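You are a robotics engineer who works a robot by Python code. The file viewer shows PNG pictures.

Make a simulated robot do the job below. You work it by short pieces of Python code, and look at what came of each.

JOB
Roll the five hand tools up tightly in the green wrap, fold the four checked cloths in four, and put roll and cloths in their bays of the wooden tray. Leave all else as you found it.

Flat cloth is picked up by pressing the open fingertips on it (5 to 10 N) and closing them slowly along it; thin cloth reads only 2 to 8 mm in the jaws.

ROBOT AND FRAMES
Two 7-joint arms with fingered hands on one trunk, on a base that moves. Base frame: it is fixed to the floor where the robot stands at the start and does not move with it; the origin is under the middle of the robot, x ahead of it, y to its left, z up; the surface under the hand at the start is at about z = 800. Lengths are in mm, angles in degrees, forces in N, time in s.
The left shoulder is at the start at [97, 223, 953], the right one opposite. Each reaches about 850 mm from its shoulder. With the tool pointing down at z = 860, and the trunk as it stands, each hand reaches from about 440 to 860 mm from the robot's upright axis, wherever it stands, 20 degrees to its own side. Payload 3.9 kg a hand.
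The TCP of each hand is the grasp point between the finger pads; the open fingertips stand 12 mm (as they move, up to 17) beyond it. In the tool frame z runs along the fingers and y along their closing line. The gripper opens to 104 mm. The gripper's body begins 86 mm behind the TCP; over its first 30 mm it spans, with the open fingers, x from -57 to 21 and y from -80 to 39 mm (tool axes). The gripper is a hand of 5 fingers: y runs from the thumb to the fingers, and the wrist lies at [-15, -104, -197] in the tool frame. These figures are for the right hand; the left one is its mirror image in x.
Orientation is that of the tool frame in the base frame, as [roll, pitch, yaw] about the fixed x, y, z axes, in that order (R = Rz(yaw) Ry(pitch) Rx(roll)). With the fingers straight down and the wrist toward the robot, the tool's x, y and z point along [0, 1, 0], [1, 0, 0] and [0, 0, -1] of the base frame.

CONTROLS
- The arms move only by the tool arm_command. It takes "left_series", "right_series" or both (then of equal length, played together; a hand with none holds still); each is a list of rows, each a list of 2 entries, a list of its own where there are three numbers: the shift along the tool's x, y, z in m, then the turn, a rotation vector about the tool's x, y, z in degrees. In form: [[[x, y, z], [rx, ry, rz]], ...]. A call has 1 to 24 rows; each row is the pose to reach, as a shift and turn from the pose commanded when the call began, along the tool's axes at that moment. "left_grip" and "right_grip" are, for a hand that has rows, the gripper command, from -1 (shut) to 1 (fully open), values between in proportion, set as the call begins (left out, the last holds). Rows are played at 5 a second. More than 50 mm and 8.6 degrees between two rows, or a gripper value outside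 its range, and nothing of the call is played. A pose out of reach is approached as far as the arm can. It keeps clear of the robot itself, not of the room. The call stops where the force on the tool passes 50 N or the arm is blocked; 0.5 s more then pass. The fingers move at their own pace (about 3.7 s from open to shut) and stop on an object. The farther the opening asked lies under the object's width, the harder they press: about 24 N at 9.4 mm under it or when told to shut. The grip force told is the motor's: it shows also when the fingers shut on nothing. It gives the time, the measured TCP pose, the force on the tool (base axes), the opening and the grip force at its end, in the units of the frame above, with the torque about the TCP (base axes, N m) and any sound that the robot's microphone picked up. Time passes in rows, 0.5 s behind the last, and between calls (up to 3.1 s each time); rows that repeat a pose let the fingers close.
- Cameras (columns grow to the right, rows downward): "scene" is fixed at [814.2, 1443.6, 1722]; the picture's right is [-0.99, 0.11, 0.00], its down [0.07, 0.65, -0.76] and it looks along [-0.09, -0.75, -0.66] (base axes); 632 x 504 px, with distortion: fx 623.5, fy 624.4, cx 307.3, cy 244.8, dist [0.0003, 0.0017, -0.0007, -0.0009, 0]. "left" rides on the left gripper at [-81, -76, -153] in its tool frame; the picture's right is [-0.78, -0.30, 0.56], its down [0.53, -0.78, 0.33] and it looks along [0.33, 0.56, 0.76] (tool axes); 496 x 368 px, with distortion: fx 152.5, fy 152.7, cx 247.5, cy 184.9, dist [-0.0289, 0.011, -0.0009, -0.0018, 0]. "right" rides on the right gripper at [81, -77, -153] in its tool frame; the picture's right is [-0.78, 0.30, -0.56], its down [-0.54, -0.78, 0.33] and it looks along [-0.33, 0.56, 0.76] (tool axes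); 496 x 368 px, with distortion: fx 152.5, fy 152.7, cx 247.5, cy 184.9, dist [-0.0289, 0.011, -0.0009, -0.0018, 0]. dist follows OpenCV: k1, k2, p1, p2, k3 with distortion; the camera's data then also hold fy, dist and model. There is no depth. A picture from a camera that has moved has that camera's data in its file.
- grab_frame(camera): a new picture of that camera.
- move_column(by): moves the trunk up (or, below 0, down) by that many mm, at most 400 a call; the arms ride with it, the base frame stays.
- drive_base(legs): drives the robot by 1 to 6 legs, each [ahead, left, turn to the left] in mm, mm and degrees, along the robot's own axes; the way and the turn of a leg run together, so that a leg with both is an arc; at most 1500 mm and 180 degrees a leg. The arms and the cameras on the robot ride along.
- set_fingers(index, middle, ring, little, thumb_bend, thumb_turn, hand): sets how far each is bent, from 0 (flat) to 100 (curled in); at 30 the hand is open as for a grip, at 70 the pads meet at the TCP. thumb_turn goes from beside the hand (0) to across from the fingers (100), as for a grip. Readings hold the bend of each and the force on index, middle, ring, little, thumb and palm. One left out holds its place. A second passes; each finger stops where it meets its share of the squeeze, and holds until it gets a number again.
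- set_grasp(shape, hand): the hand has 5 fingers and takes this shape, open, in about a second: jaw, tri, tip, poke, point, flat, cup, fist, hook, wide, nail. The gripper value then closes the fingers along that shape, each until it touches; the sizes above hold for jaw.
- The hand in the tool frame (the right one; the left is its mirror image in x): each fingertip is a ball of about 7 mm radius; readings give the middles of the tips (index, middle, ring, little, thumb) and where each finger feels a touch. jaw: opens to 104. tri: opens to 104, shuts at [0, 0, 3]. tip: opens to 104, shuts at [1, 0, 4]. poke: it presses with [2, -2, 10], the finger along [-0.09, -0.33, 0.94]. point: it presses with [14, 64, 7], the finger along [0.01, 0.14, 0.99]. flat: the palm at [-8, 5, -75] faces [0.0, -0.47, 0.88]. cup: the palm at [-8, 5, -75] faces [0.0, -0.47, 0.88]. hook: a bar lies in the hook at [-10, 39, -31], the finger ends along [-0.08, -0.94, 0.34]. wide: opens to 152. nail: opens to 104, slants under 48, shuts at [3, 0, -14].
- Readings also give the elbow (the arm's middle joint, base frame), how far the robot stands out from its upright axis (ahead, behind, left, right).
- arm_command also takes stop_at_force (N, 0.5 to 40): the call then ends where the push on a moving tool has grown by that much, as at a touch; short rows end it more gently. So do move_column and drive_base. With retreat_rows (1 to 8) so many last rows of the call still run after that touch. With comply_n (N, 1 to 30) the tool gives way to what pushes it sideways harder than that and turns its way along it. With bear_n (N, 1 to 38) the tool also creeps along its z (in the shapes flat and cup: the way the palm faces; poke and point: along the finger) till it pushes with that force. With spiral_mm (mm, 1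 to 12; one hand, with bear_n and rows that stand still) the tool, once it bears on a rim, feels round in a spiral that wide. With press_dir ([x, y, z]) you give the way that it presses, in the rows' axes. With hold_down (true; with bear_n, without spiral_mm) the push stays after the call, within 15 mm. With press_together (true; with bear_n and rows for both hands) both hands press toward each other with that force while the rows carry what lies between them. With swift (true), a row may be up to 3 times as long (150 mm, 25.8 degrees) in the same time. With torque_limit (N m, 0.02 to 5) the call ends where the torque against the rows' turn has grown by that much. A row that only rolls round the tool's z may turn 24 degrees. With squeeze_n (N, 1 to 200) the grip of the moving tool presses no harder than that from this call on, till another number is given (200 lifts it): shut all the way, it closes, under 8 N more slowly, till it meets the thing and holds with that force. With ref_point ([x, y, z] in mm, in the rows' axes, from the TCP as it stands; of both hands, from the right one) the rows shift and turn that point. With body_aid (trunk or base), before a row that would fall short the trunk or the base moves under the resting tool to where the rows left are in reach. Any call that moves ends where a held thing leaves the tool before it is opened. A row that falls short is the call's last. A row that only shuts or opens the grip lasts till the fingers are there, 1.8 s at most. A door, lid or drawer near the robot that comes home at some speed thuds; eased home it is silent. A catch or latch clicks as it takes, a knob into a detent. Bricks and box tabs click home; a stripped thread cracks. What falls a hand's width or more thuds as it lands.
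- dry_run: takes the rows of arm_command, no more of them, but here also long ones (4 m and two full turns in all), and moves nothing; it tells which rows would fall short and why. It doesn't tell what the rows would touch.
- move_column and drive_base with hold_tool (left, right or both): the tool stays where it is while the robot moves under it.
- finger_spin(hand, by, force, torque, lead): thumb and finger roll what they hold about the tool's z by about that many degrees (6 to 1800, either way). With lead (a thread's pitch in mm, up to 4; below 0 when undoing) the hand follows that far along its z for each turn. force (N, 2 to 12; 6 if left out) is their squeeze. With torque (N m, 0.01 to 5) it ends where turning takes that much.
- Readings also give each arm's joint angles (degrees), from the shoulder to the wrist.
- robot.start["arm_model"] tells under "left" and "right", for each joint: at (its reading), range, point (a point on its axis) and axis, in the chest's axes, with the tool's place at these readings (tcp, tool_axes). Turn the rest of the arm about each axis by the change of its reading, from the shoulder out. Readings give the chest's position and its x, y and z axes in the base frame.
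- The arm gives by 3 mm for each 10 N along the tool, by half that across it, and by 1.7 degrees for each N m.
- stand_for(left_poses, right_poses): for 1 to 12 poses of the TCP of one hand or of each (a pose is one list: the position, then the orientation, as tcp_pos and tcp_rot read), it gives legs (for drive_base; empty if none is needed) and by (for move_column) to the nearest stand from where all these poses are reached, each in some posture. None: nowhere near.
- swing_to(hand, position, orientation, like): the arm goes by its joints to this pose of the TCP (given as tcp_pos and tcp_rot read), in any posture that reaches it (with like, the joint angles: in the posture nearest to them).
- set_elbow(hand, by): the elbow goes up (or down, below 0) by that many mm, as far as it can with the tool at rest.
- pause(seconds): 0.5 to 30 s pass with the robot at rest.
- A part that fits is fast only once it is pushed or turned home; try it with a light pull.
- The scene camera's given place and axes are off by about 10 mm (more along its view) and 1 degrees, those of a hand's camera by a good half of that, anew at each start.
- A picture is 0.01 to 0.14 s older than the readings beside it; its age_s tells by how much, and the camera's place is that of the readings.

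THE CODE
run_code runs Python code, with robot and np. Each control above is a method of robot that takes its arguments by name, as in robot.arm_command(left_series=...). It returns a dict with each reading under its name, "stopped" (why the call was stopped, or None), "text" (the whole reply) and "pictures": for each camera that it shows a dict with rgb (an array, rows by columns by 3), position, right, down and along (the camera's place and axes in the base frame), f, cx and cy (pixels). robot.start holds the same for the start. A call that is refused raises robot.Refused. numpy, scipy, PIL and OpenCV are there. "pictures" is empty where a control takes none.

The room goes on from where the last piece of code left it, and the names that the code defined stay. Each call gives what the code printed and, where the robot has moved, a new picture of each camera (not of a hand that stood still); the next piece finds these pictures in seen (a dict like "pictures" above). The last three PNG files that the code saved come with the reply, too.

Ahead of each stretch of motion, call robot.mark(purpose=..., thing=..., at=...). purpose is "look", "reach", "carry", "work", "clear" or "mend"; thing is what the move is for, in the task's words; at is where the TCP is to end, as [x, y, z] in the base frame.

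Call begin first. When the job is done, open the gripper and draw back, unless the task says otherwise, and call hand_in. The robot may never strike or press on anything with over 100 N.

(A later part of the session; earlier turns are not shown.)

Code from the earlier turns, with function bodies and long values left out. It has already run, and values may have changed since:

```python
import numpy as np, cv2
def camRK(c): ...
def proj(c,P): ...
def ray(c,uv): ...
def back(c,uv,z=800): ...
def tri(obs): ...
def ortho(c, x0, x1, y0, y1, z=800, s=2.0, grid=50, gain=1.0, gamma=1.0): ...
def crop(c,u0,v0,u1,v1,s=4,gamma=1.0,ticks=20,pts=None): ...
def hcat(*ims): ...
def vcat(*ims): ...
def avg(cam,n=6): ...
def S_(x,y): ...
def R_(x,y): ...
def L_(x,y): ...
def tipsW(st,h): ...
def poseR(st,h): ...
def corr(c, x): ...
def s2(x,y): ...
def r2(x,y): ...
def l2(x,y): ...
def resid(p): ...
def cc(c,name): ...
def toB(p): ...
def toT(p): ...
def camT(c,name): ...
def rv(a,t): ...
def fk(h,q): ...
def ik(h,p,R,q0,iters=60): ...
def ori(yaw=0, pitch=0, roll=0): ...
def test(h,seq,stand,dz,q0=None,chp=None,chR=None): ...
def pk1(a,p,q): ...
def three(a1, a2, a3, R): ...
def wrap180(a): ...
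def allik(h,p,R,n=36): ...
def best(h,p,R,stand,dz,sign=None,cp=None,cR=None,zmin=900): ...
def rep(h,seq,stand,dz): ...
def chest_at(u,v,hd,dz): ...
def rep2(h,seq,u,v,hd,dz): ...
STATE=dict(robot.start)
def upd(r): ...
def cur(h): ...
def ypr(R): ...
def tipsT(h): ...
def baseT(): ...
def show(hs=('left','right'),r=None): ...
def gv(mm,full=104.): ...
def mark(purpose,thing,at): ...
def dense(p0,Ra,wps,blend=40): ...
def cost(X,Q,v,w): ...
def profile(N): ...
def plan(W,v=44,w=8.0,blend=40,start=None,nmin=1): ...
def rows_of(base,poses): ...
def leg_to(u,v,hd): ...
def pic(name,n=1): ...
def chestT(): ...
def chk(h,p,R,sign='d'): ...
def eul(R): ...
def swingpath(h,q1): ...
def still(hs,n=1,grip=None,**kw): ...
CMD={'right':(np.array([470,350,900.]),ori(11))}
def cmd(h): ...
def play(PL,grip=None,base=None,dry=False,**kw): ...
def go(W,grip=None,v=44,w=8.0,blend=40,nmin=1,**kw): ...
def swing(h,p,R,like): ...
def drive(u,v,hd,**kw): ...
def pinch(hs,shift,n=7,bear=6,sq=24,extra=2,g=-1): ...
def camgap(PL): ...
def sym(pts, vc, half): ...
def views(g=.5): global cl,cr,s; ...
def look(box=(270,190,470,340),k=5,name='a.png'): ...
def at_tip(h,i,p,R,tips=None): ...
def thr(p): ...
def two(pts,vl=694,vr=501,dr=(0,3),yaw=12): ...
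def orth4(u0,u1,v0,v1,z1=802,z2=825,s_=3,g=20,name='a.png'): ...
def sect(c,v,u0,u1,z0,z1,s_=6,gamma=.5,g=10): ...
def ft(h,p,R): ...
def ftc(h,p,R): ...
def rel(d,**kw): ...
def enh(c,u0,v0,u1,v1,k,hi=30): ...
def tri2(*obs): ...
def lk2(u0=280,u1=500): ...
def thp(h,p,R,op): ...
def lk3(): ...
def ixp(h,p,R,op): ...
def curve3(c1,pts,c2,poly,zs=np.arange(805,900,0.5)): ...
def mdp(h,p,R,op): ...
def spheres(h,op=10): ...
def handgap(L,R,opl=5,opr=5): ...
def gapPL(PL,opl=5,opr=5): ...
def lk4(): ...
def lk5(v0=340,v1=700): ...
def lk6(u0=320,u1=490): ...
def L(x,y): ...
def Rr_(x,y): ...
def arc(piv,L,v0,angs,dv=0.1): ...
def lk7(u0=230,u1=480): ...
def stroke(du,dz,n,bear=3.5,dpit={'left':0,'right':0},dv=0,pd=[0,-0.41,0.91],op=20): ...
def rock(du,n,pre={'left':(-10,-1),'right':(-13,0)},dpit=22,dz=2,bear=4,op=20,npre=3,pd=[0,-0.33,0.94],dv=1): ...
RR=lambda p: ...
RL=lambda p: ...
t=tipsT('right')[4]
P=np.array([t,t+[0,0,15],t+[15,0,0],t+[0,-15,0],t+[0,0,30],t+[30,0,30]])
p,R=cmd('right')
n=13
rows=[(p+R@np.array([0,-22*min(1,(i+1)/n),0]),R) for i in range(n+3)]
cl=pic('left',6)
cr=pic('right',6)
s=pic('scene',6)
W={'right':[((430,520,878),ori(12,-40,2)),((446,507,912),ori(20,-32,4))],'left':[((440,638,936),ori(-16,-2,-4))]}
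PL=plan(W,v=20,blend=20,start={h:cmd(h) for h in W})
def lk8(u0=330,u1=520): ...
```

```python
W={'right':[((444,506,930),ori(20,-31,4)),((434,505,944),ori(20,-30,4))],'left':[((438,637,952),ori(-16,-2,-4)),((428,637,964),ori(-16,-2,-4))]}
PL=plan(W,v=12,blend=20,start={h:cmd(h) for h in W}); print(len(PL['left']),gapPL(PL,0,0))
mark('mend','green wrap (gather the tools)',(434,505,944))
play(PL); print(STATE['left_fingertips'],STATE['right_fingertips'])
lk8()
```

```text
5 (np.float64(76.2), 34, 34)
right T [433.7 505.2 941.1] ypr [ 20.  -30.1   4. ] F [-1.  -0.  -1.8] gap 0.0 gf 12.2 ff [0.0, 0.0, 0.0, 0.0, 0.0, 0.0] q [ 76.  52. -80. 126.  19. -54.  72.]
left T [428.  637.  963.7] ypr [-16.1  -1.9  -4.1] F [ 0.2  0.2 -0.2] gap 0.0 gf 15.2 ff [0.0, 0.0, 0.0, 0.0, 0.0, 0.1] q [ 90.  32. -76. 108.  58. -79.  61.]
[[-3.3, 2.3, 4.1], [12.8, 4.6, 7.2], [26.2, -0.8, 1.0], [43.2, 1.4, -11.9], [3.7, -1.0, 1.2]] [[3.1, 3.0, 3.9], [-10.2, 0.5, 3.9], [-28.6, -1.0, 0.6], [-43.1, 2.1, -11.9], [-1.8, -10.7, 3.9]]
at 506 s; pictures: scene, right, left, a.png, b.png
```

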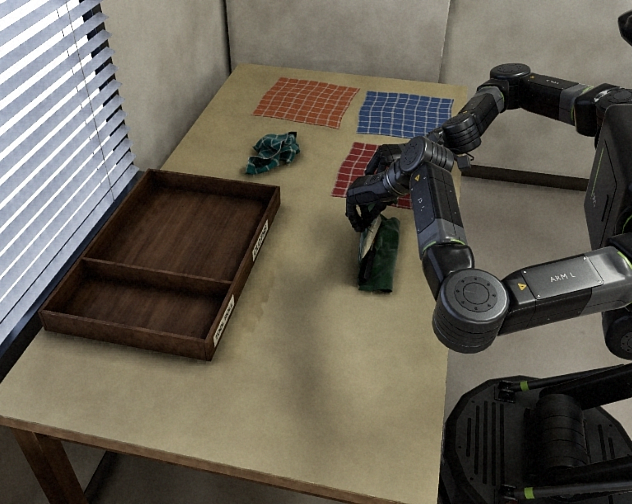

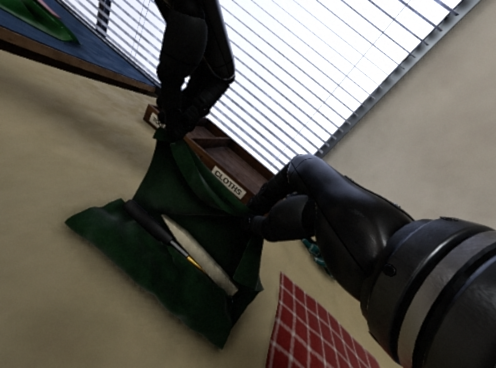

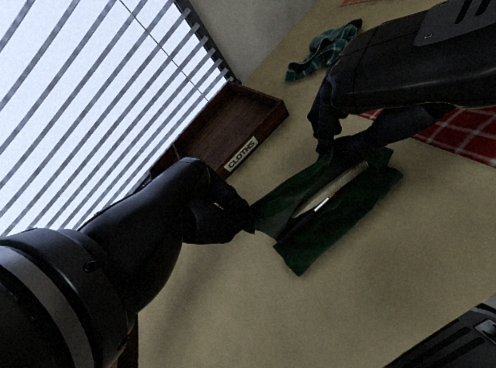

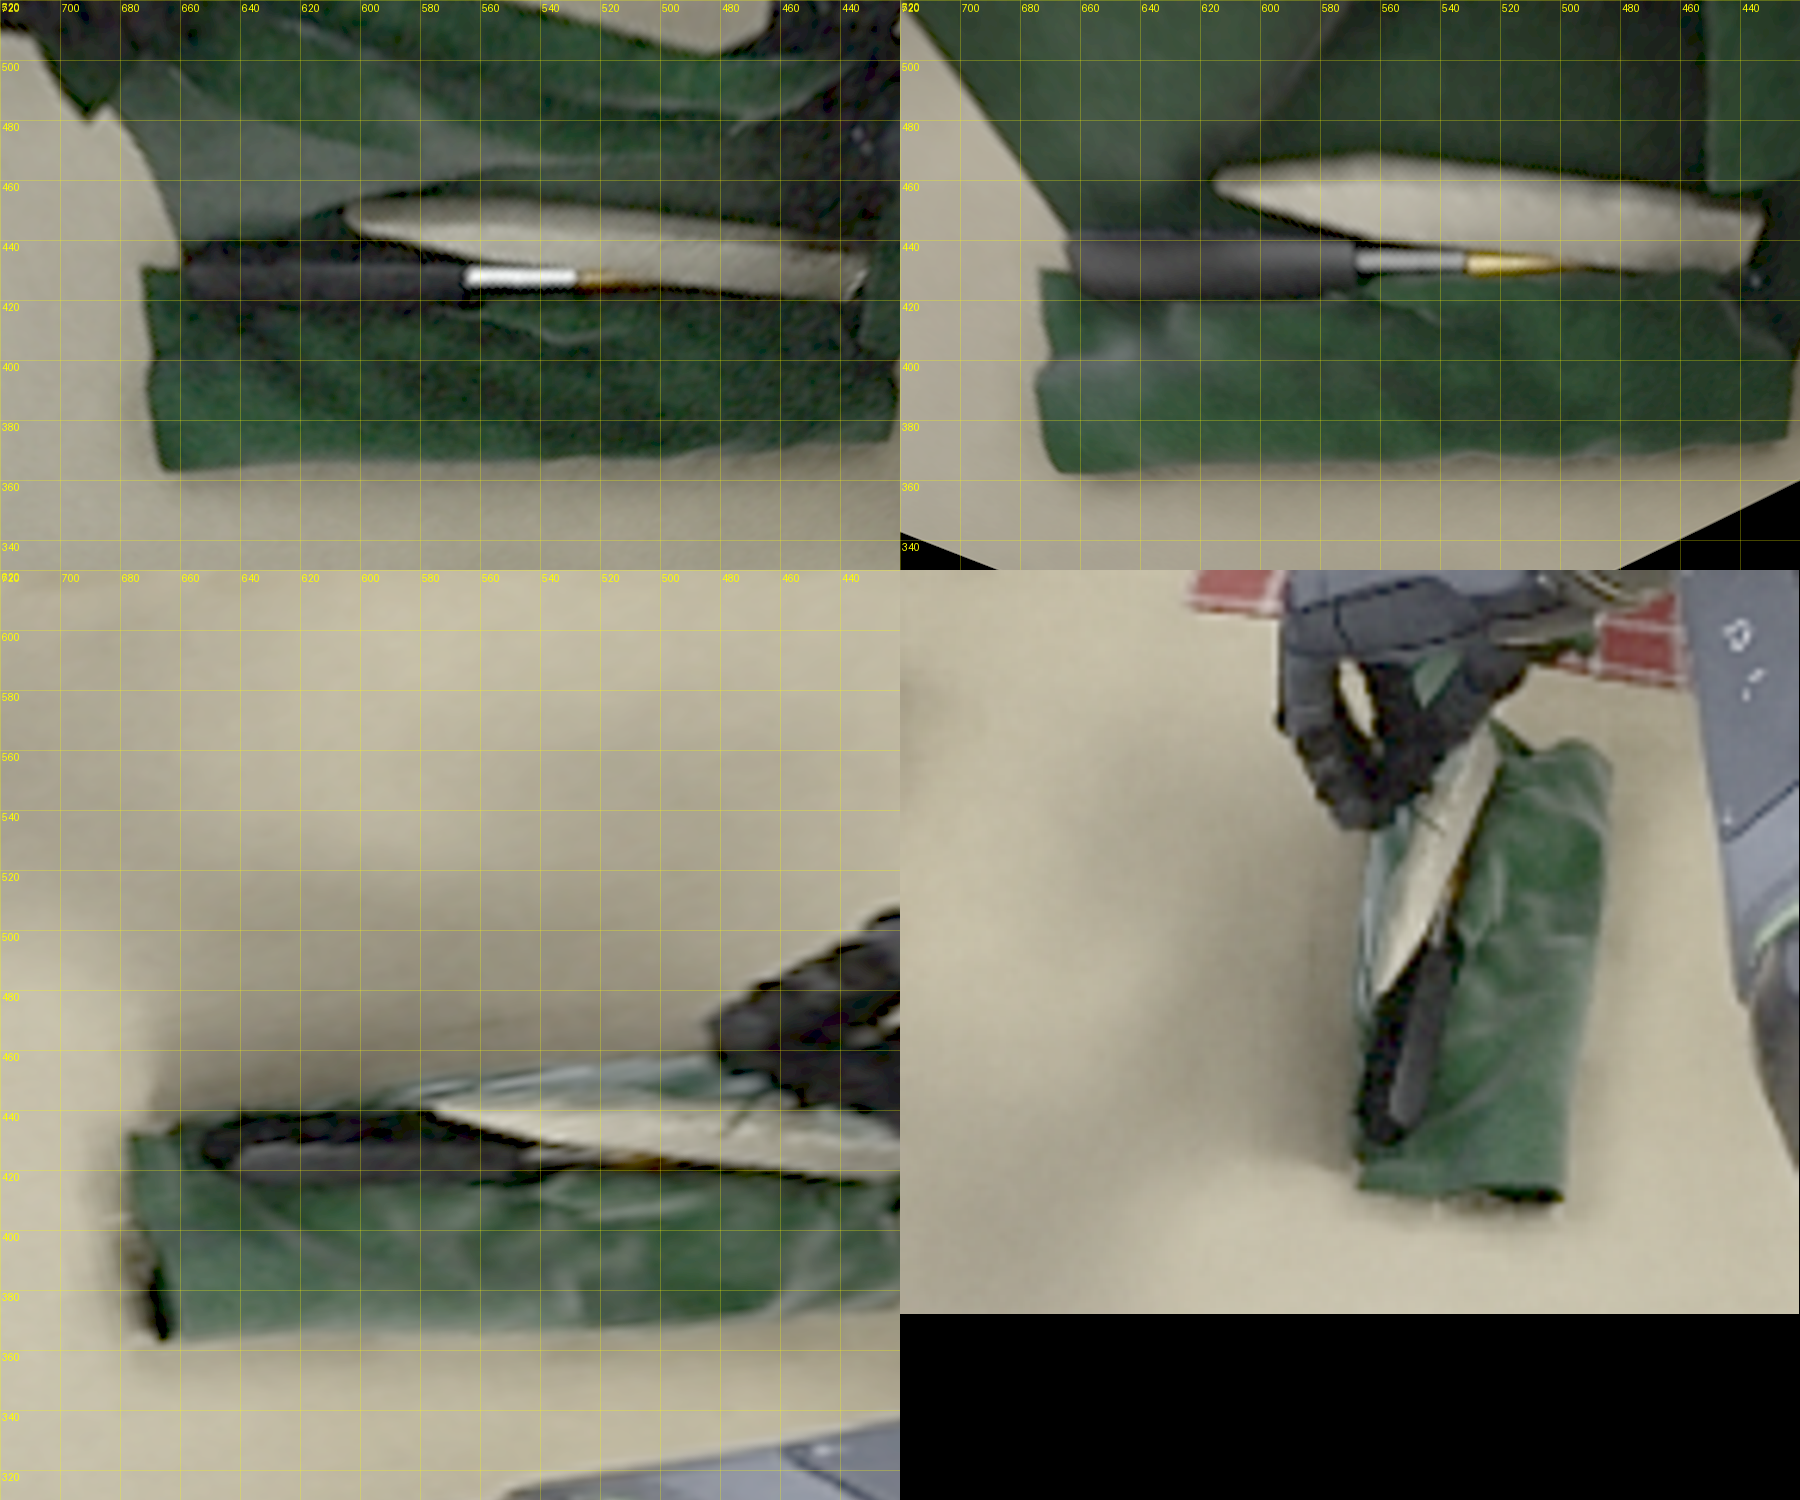

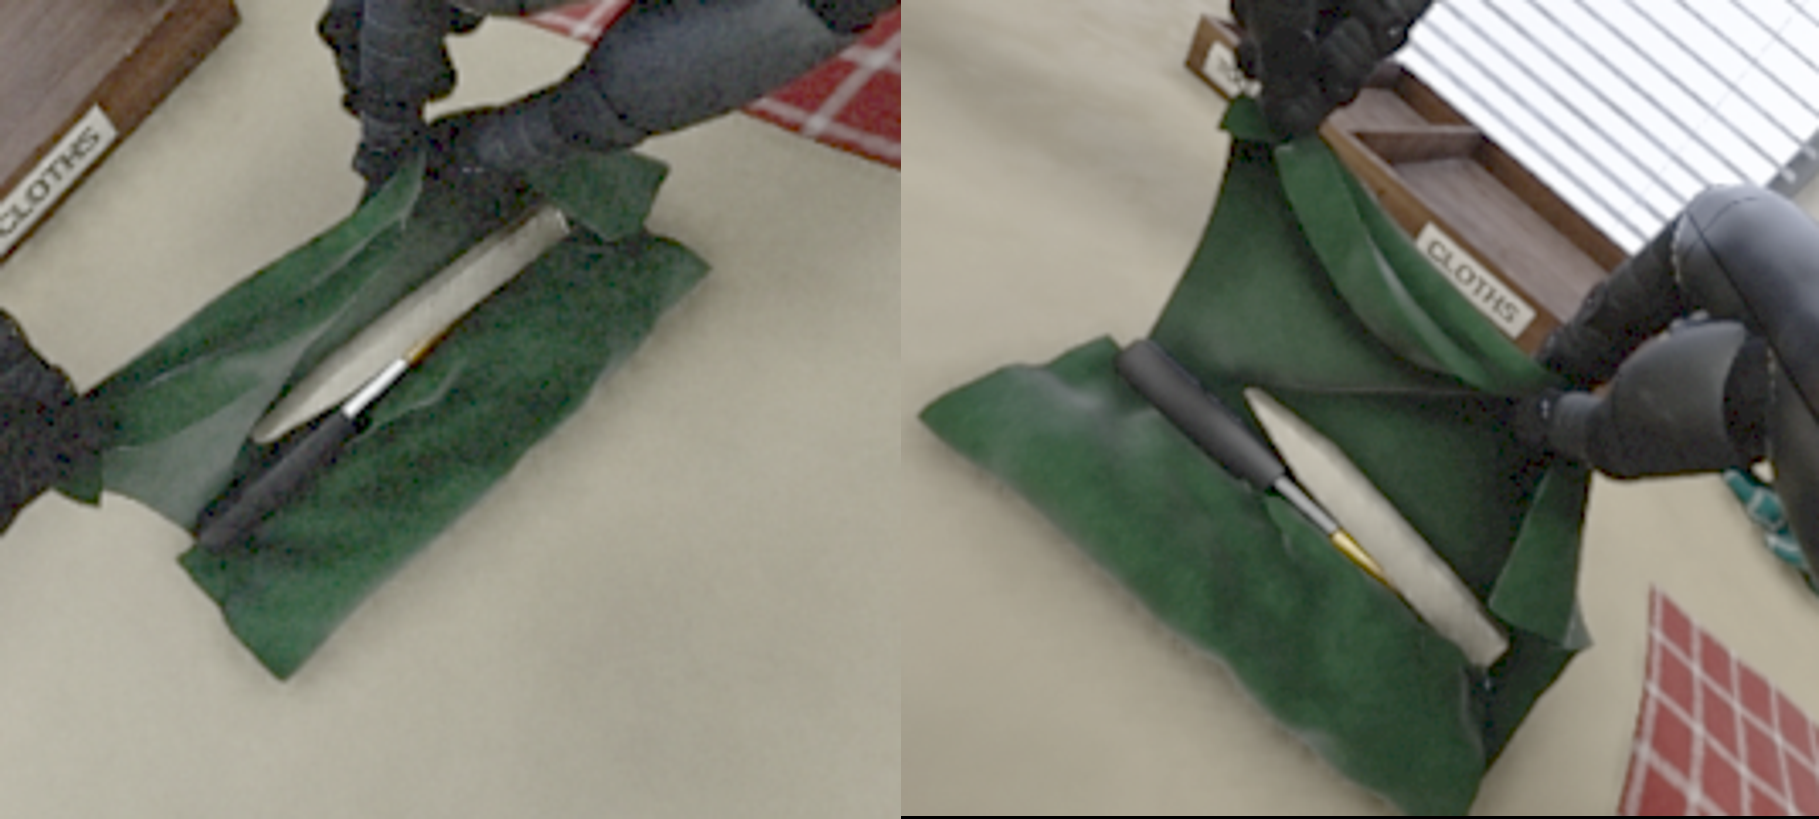

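```python
angs=[85,68,50,30,12]
Ls=[134,135,133,130,128]; Rs=[111,112,111,109,107]
pl_=[arc((428,838),L,637,[a],dv=-0.03)[0] for L,a in zip(Ls,angs)]
pr_=[arc((430,838),L,505,[a],dv=-0.03)[0] for L,a in zip(Rs,angs)]
W={'left':[(p,ori(-17-i,-2,-4-0.3*i)) for i,p in enumerate(pl_)],'right':[(p,ori(20+0.5*i,-30+2.5*i,4)) for i,p in enumerate(pr_)]}
PL=plan(W,v=22,start={h:cmd(h) for h in W}); r=play(PL,dry=True); print(gapPL(PL,0,0),np.round(pl_[-1]),np.round(pr_[-1]))
if 'every row' in r['text'] and gapPL(PL,0,0)[0]>15:
    mark('mend','green wrap (outer turn over the tools)',pr_[-1])
    play(PL)
    lk7(270,520)
    hcat(crop(cl,130,40,400,280,s=3.4,gamma=.42,ticks=0),crop(cr,96,60,366,300,s=3.4,gamma=.45,ticks=0)).save('b.png')
```

```text
dry 10 every row is in reach
left fingertips at the last pose, as now bent (base frame): [[486.0, 511.0, 861.0], [497.0, 521.0, 856.0], [503.0, 537.0, 862.0], [515.0, 549.0, 872.0], [488.0, 519.0, 863.0]]
right fingertips at the last pose, as now bent (base frame): [[470.0, 388.0, 855.0], [469.0, 373.0, 854.0], [468.0, 356.0, 855.0], [468.0, 340.0, 867.0], [457.0, 382.0, 850.0]]
(np.float64(49.7), 34, 34) [303. 641. 865.] [325. 508. 860.]
left T [302.3 641.  864.4] ypr [-21.4  -1.9  -5.3] F [0.3 0.1 0.1] gap 0.0 gf 14.6 ff [0.0, 0.0, 0.1, 0.1, 0.0, 0.0] q [ 76.  39. -83. 133.  40. -78.  74.]
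right T [324.8 508.4 857.6] ypr [ 22.  -19.8   3.7] F [-0.1  0.1 -0.5] gap 0.0 gf 11.5 ff [0.1, 0.0, 0.0, 0.1, 0.0, 0.0] q [ 67.  54. -86. 139.  12. -64.  76.]
at 509 s; pictures: scene, right, left, a.png, b.png
```

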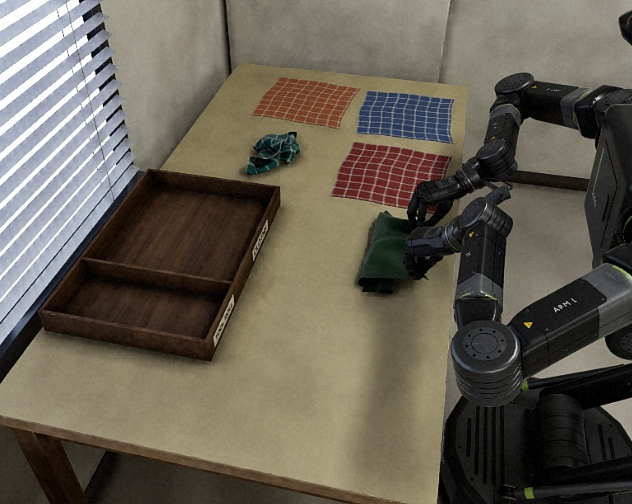

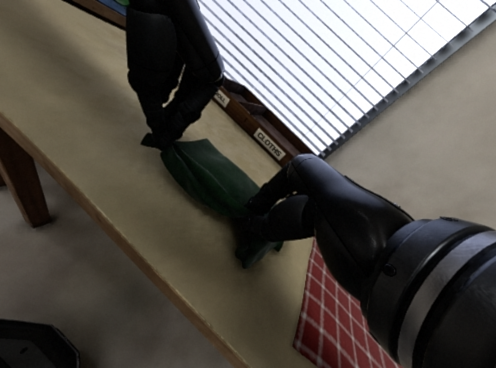

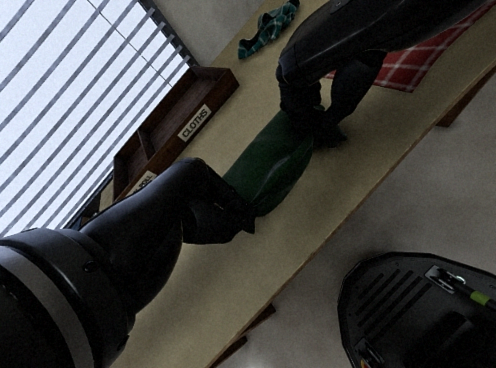

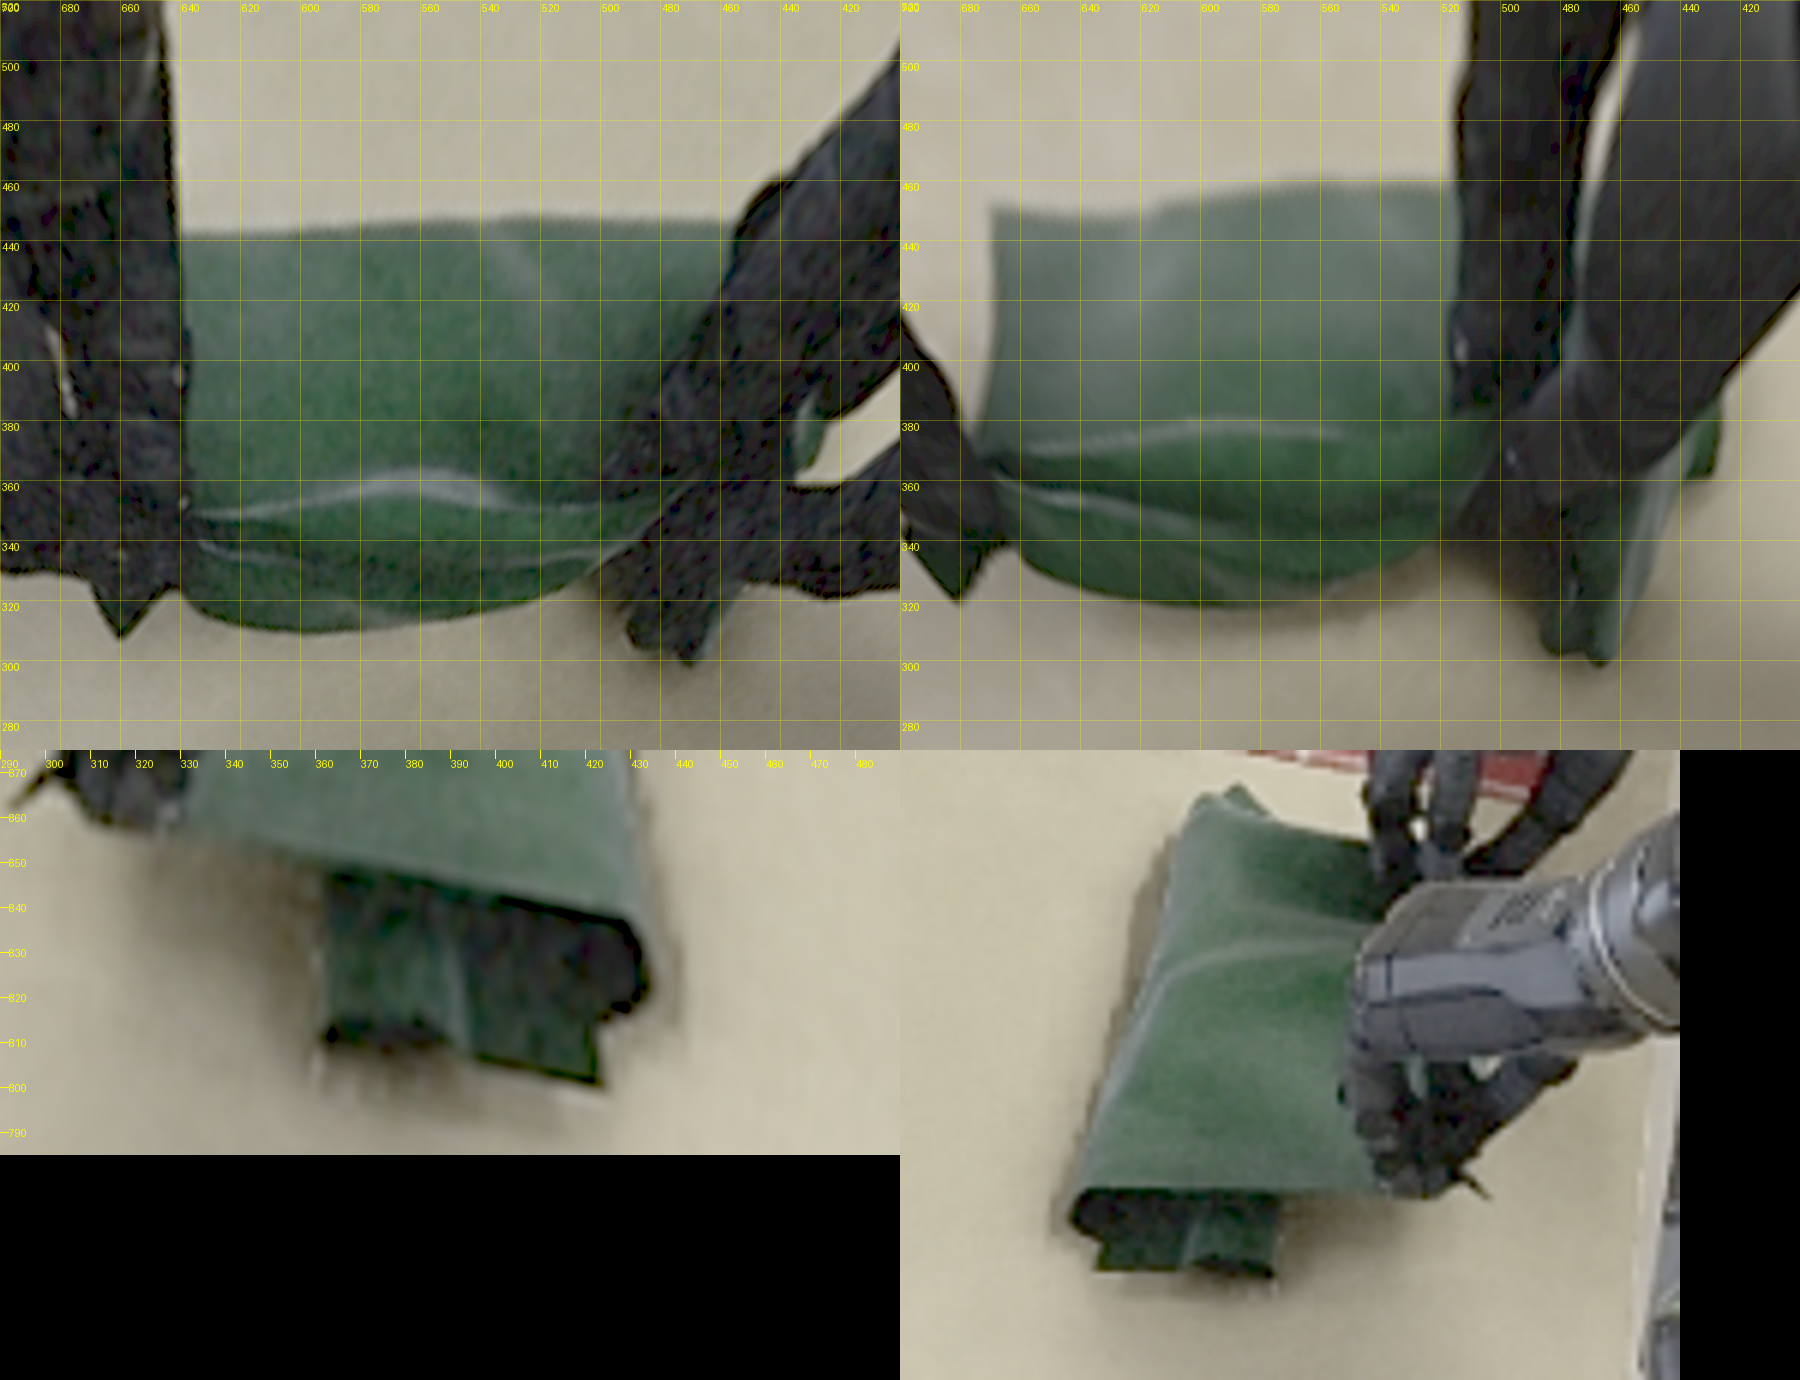

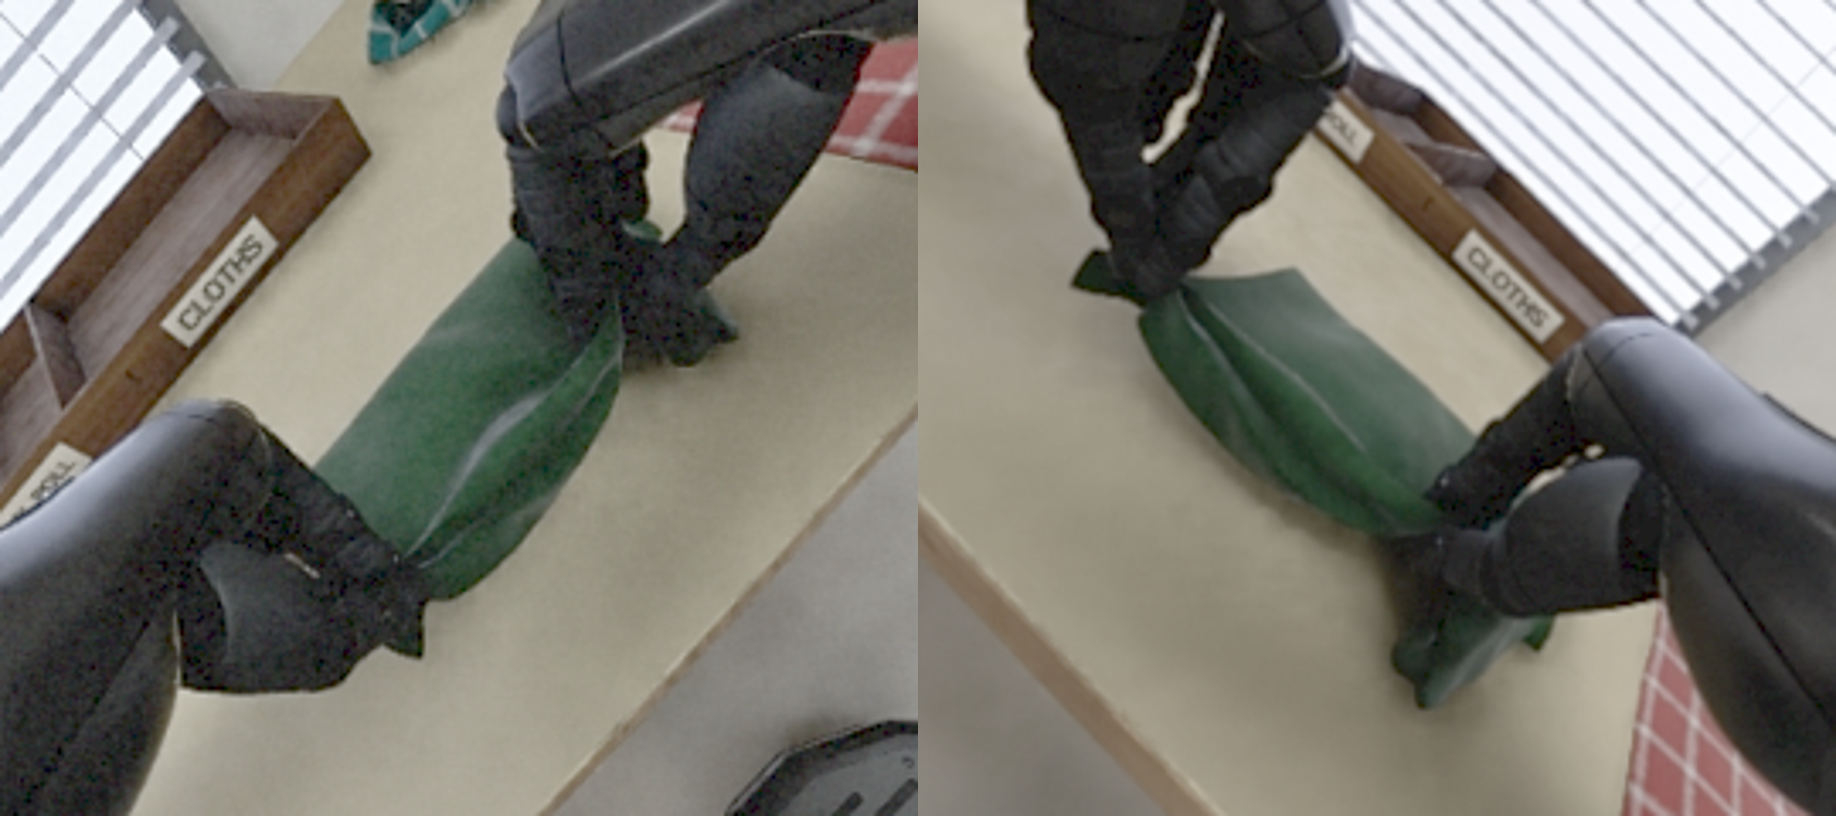

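```python
print(cur('left'),cur('right'))
views()
lk6(250,520)
```

```text
(array([302.3, 641. , 864.4]), array([[ 0.4,  0.9, -0. ],
       [ 0.9, -0.4, -0.1],
       [-0.1,  0. , -1. ]])) (array([324.8, 508.4, 857.6]), array([[-0.4,  0.9,  0.3],
       [ 0.9,  0.4,  0.2],
       [ 0.1,  0.3, -0.9]]))
at 509 s; pictures: a.png
```

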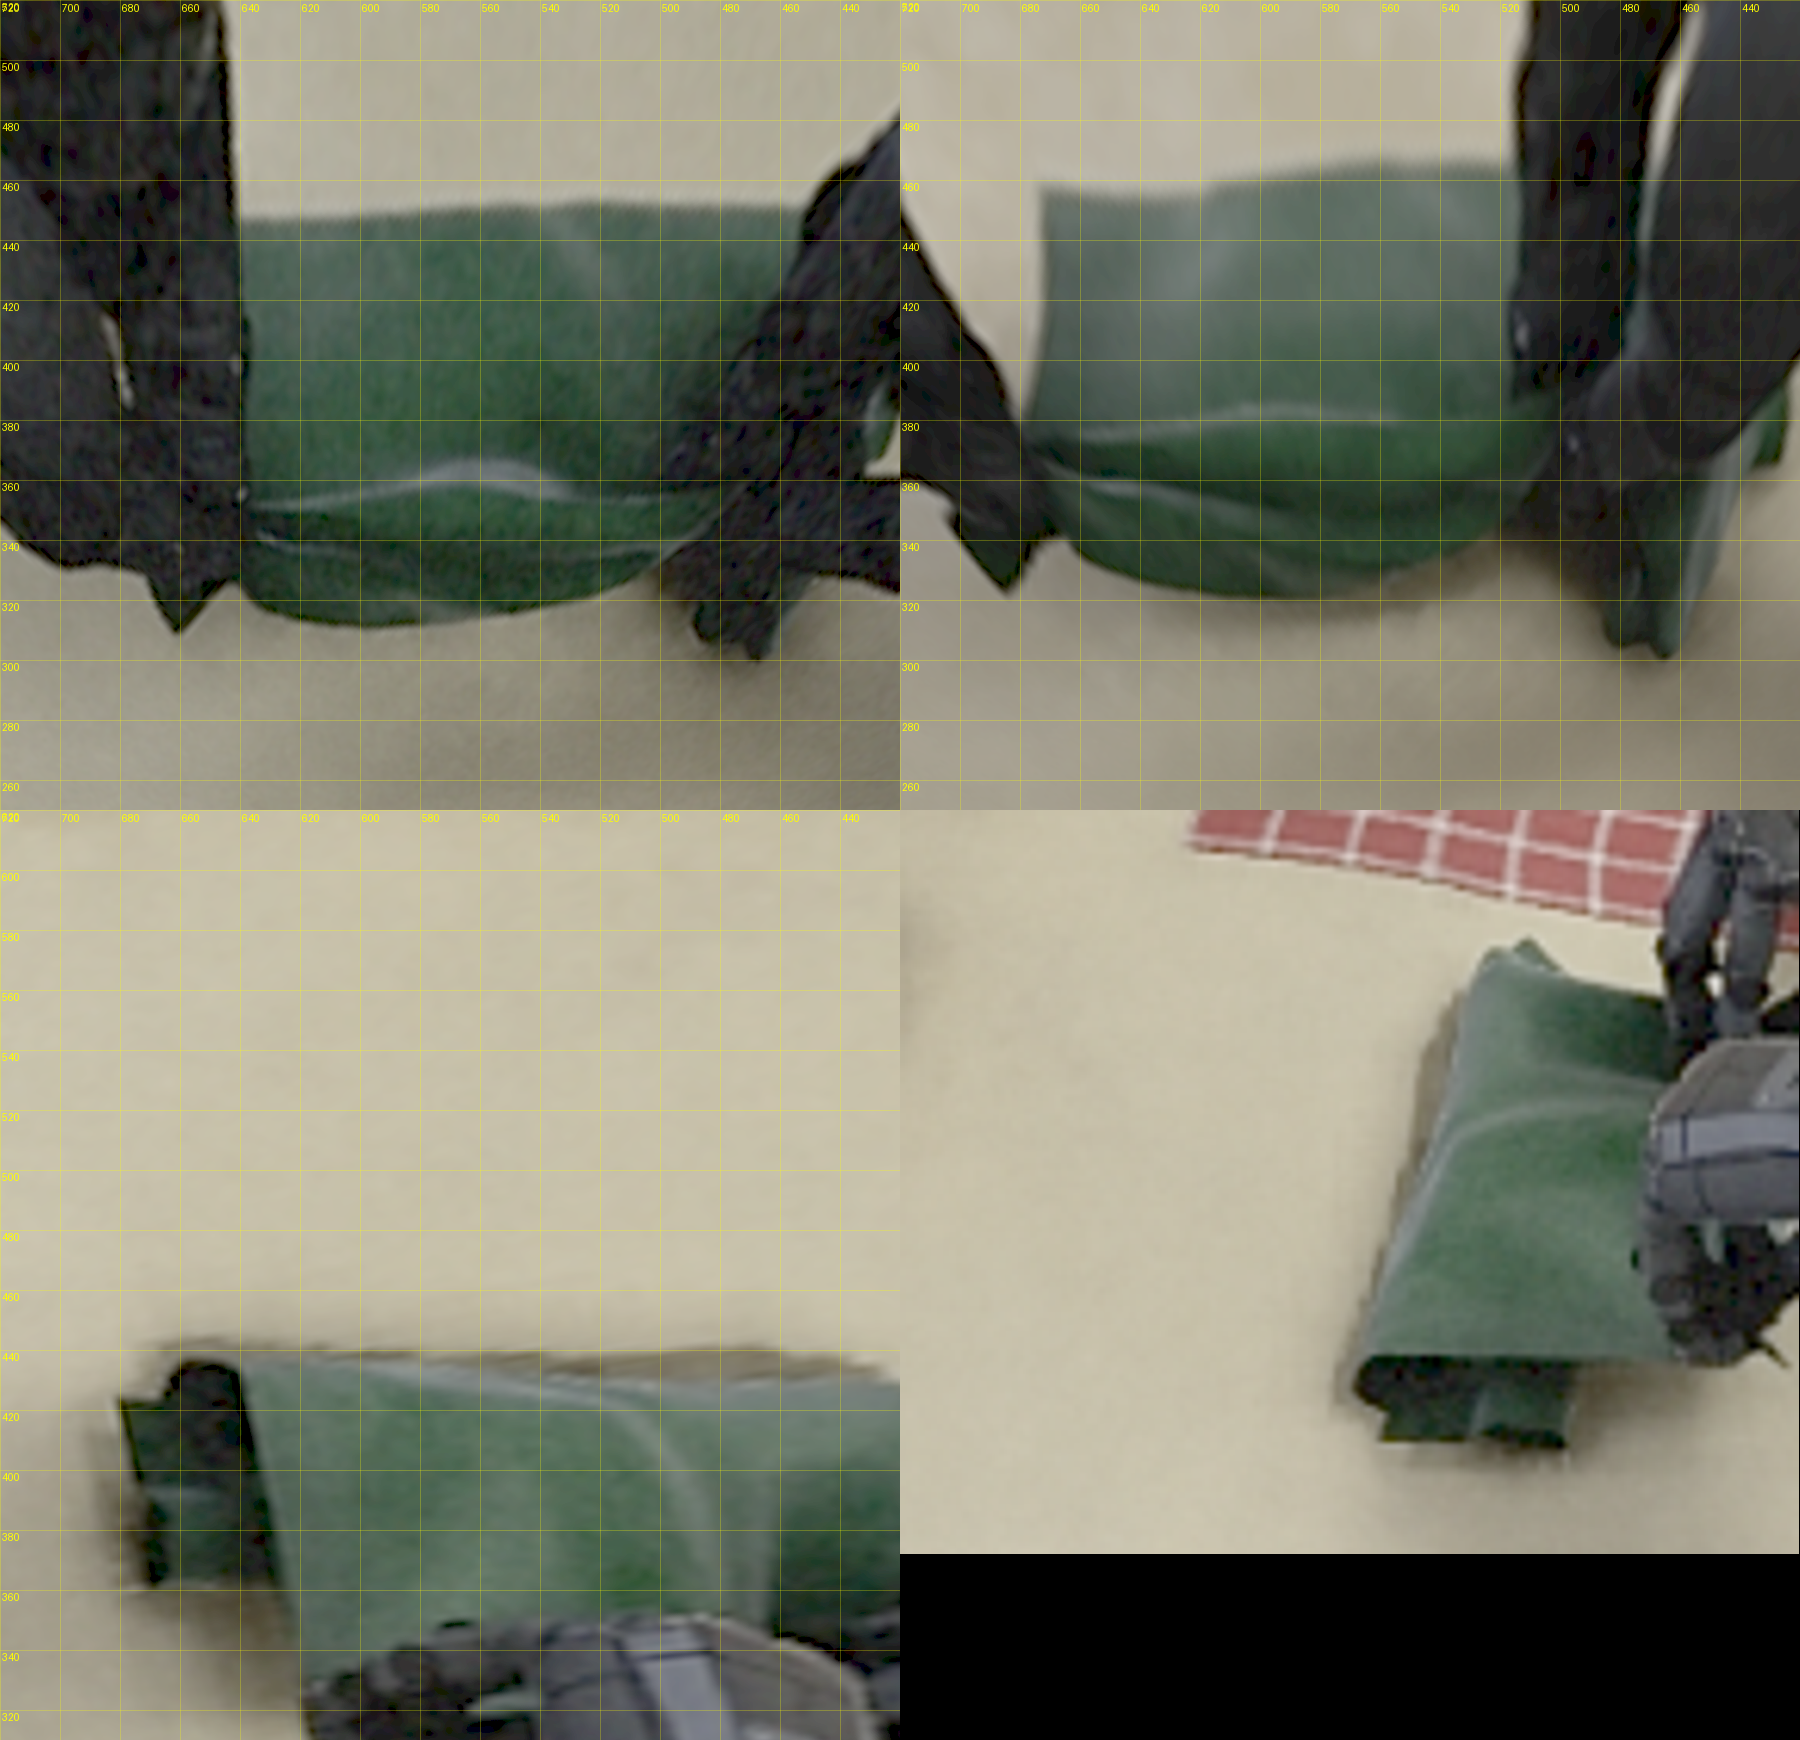

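```python
views()
vcat(hcat(crop(cl,0,0,496,368,s=1.9,gamma=.5,ticks=0),crop(cr,0,0,496,368,s=1.9,gamma=.5,ticks=0)),crop(s,100,60,632,400,s=3,gamma=.7,ticks=0)).save('a.png')
print(tipsT('left')); print(tipsT('right'))
print(STATE['left_fingertips'],STATE['right_fingertips'])
print(CMD)
```

```text
[[303.2 636.7 860.7]
 [311.3 650.5 856.2]
 [311.2 665.4 861. ]
 [319.5 681.6 872.3]
 [302.7 644.7 862.8]]
[[327.3 513.  855.1]
 [330.4 499.9 853.5]
 [335.4 481.9 855. ]
 [340.2 467.4 866.9]
 [317.3 503.7 850.2]]
[[-3.3, 2.3, 4.1], [12.8, 4.6, 7.2], [26.2, -0.8, 1.0], [43.2, 1.4, -11.9], [3.7, -1.0, 1.2]] [[3.1, 3.0, 3.9], [-10.2, 0.5, 3.9], [-28.6, -1.0, 0.6], [-43.1, 2.1, -11.9], [-1.8, -10.7, 3.9]]
{'right': (array([325.3, 508.1, 860.2]), array([[-0.4,  0.9,  0.3],
       [ 0.9,  0.4,  0.2],
       [ 0.1,  0.3, -0.9]])), 'left': (array([302.8, 640.8, 864.6]), array([[ 0.4,  0.9, -0. ],
       [ 0.9, -0.4, -0.1],
       [-0.1,  0. , -1. ]]))}
at 509 s; pictures: a.png
```

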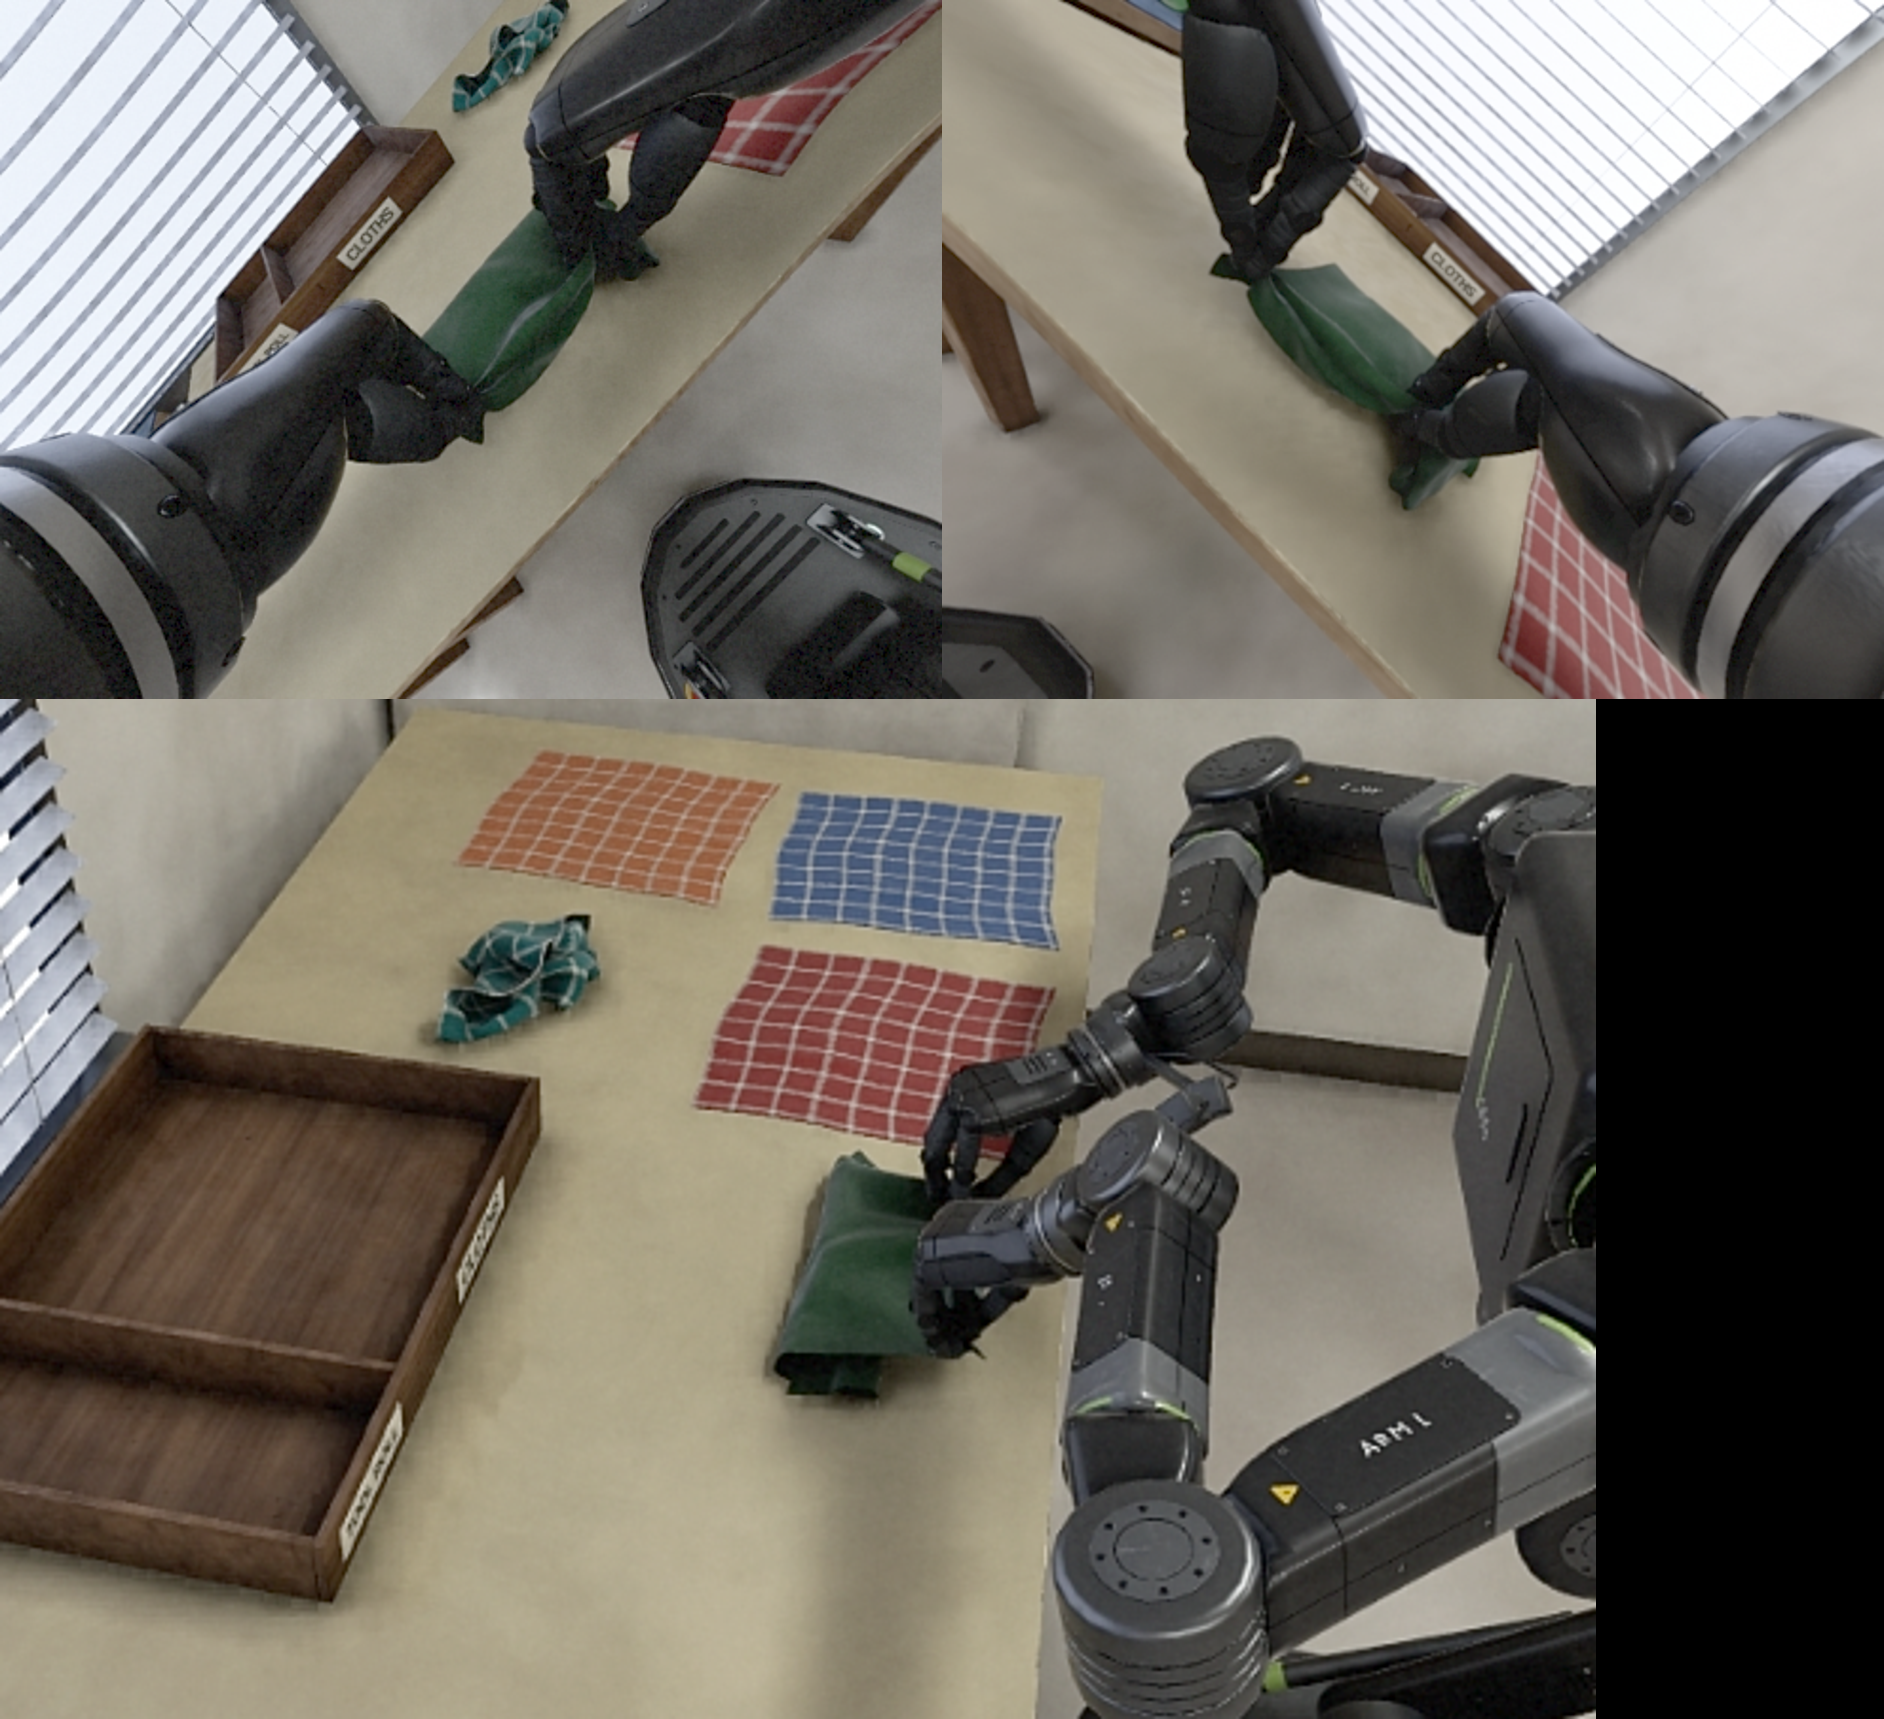

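```python
mark('work','green wrap',(323,508,821))
r=rel({'left':[(-2.5,0,-22),(-1.5,0,-44)],'right':[(-2.5,0,-20),(-1,0,-39)]},v=16)
print(tipsT('left')); print(tipsT('right'))
lk7(250,480)
```

```text
left T [301.3 640.6 820.5] ypr [-21.3  -1.9  -5.3] F [0.1 0.1 0.4] gap 0.0 gf 15.2 ff [0.1, 0.0, 0.0, 0.0, 0.0, 0.0] q [ 72.  39. -88. 130.  32. -74.  75.]
right T [323.7 508.1 818.2] ypr [ 22.1 -19.9   3.7] F [-0.  -0.3 -0.4] gap 0.0 gf 12.3 ff [0.1, 0.0, 0.1, 0.0, 0.0, 0.0] q [ 62.  54. -89. 135.   4. -60.  78.]
[[302.2 636.3 816.8]
 [310.2 650.  812.3]
 [310.1 665.  817.1]
 [318.4 681.2 828.4]
 [301.7 644.2 818.9]]
[[326.2 512.7 815.7]
 [329.3 499.7 814.1]
 [334.4 481.7 815.6]
 [339.2 467.1 827.5]
 [316.3 503.4 810.8]]
at 510 s; pictures: scene, right, left, a.png
```

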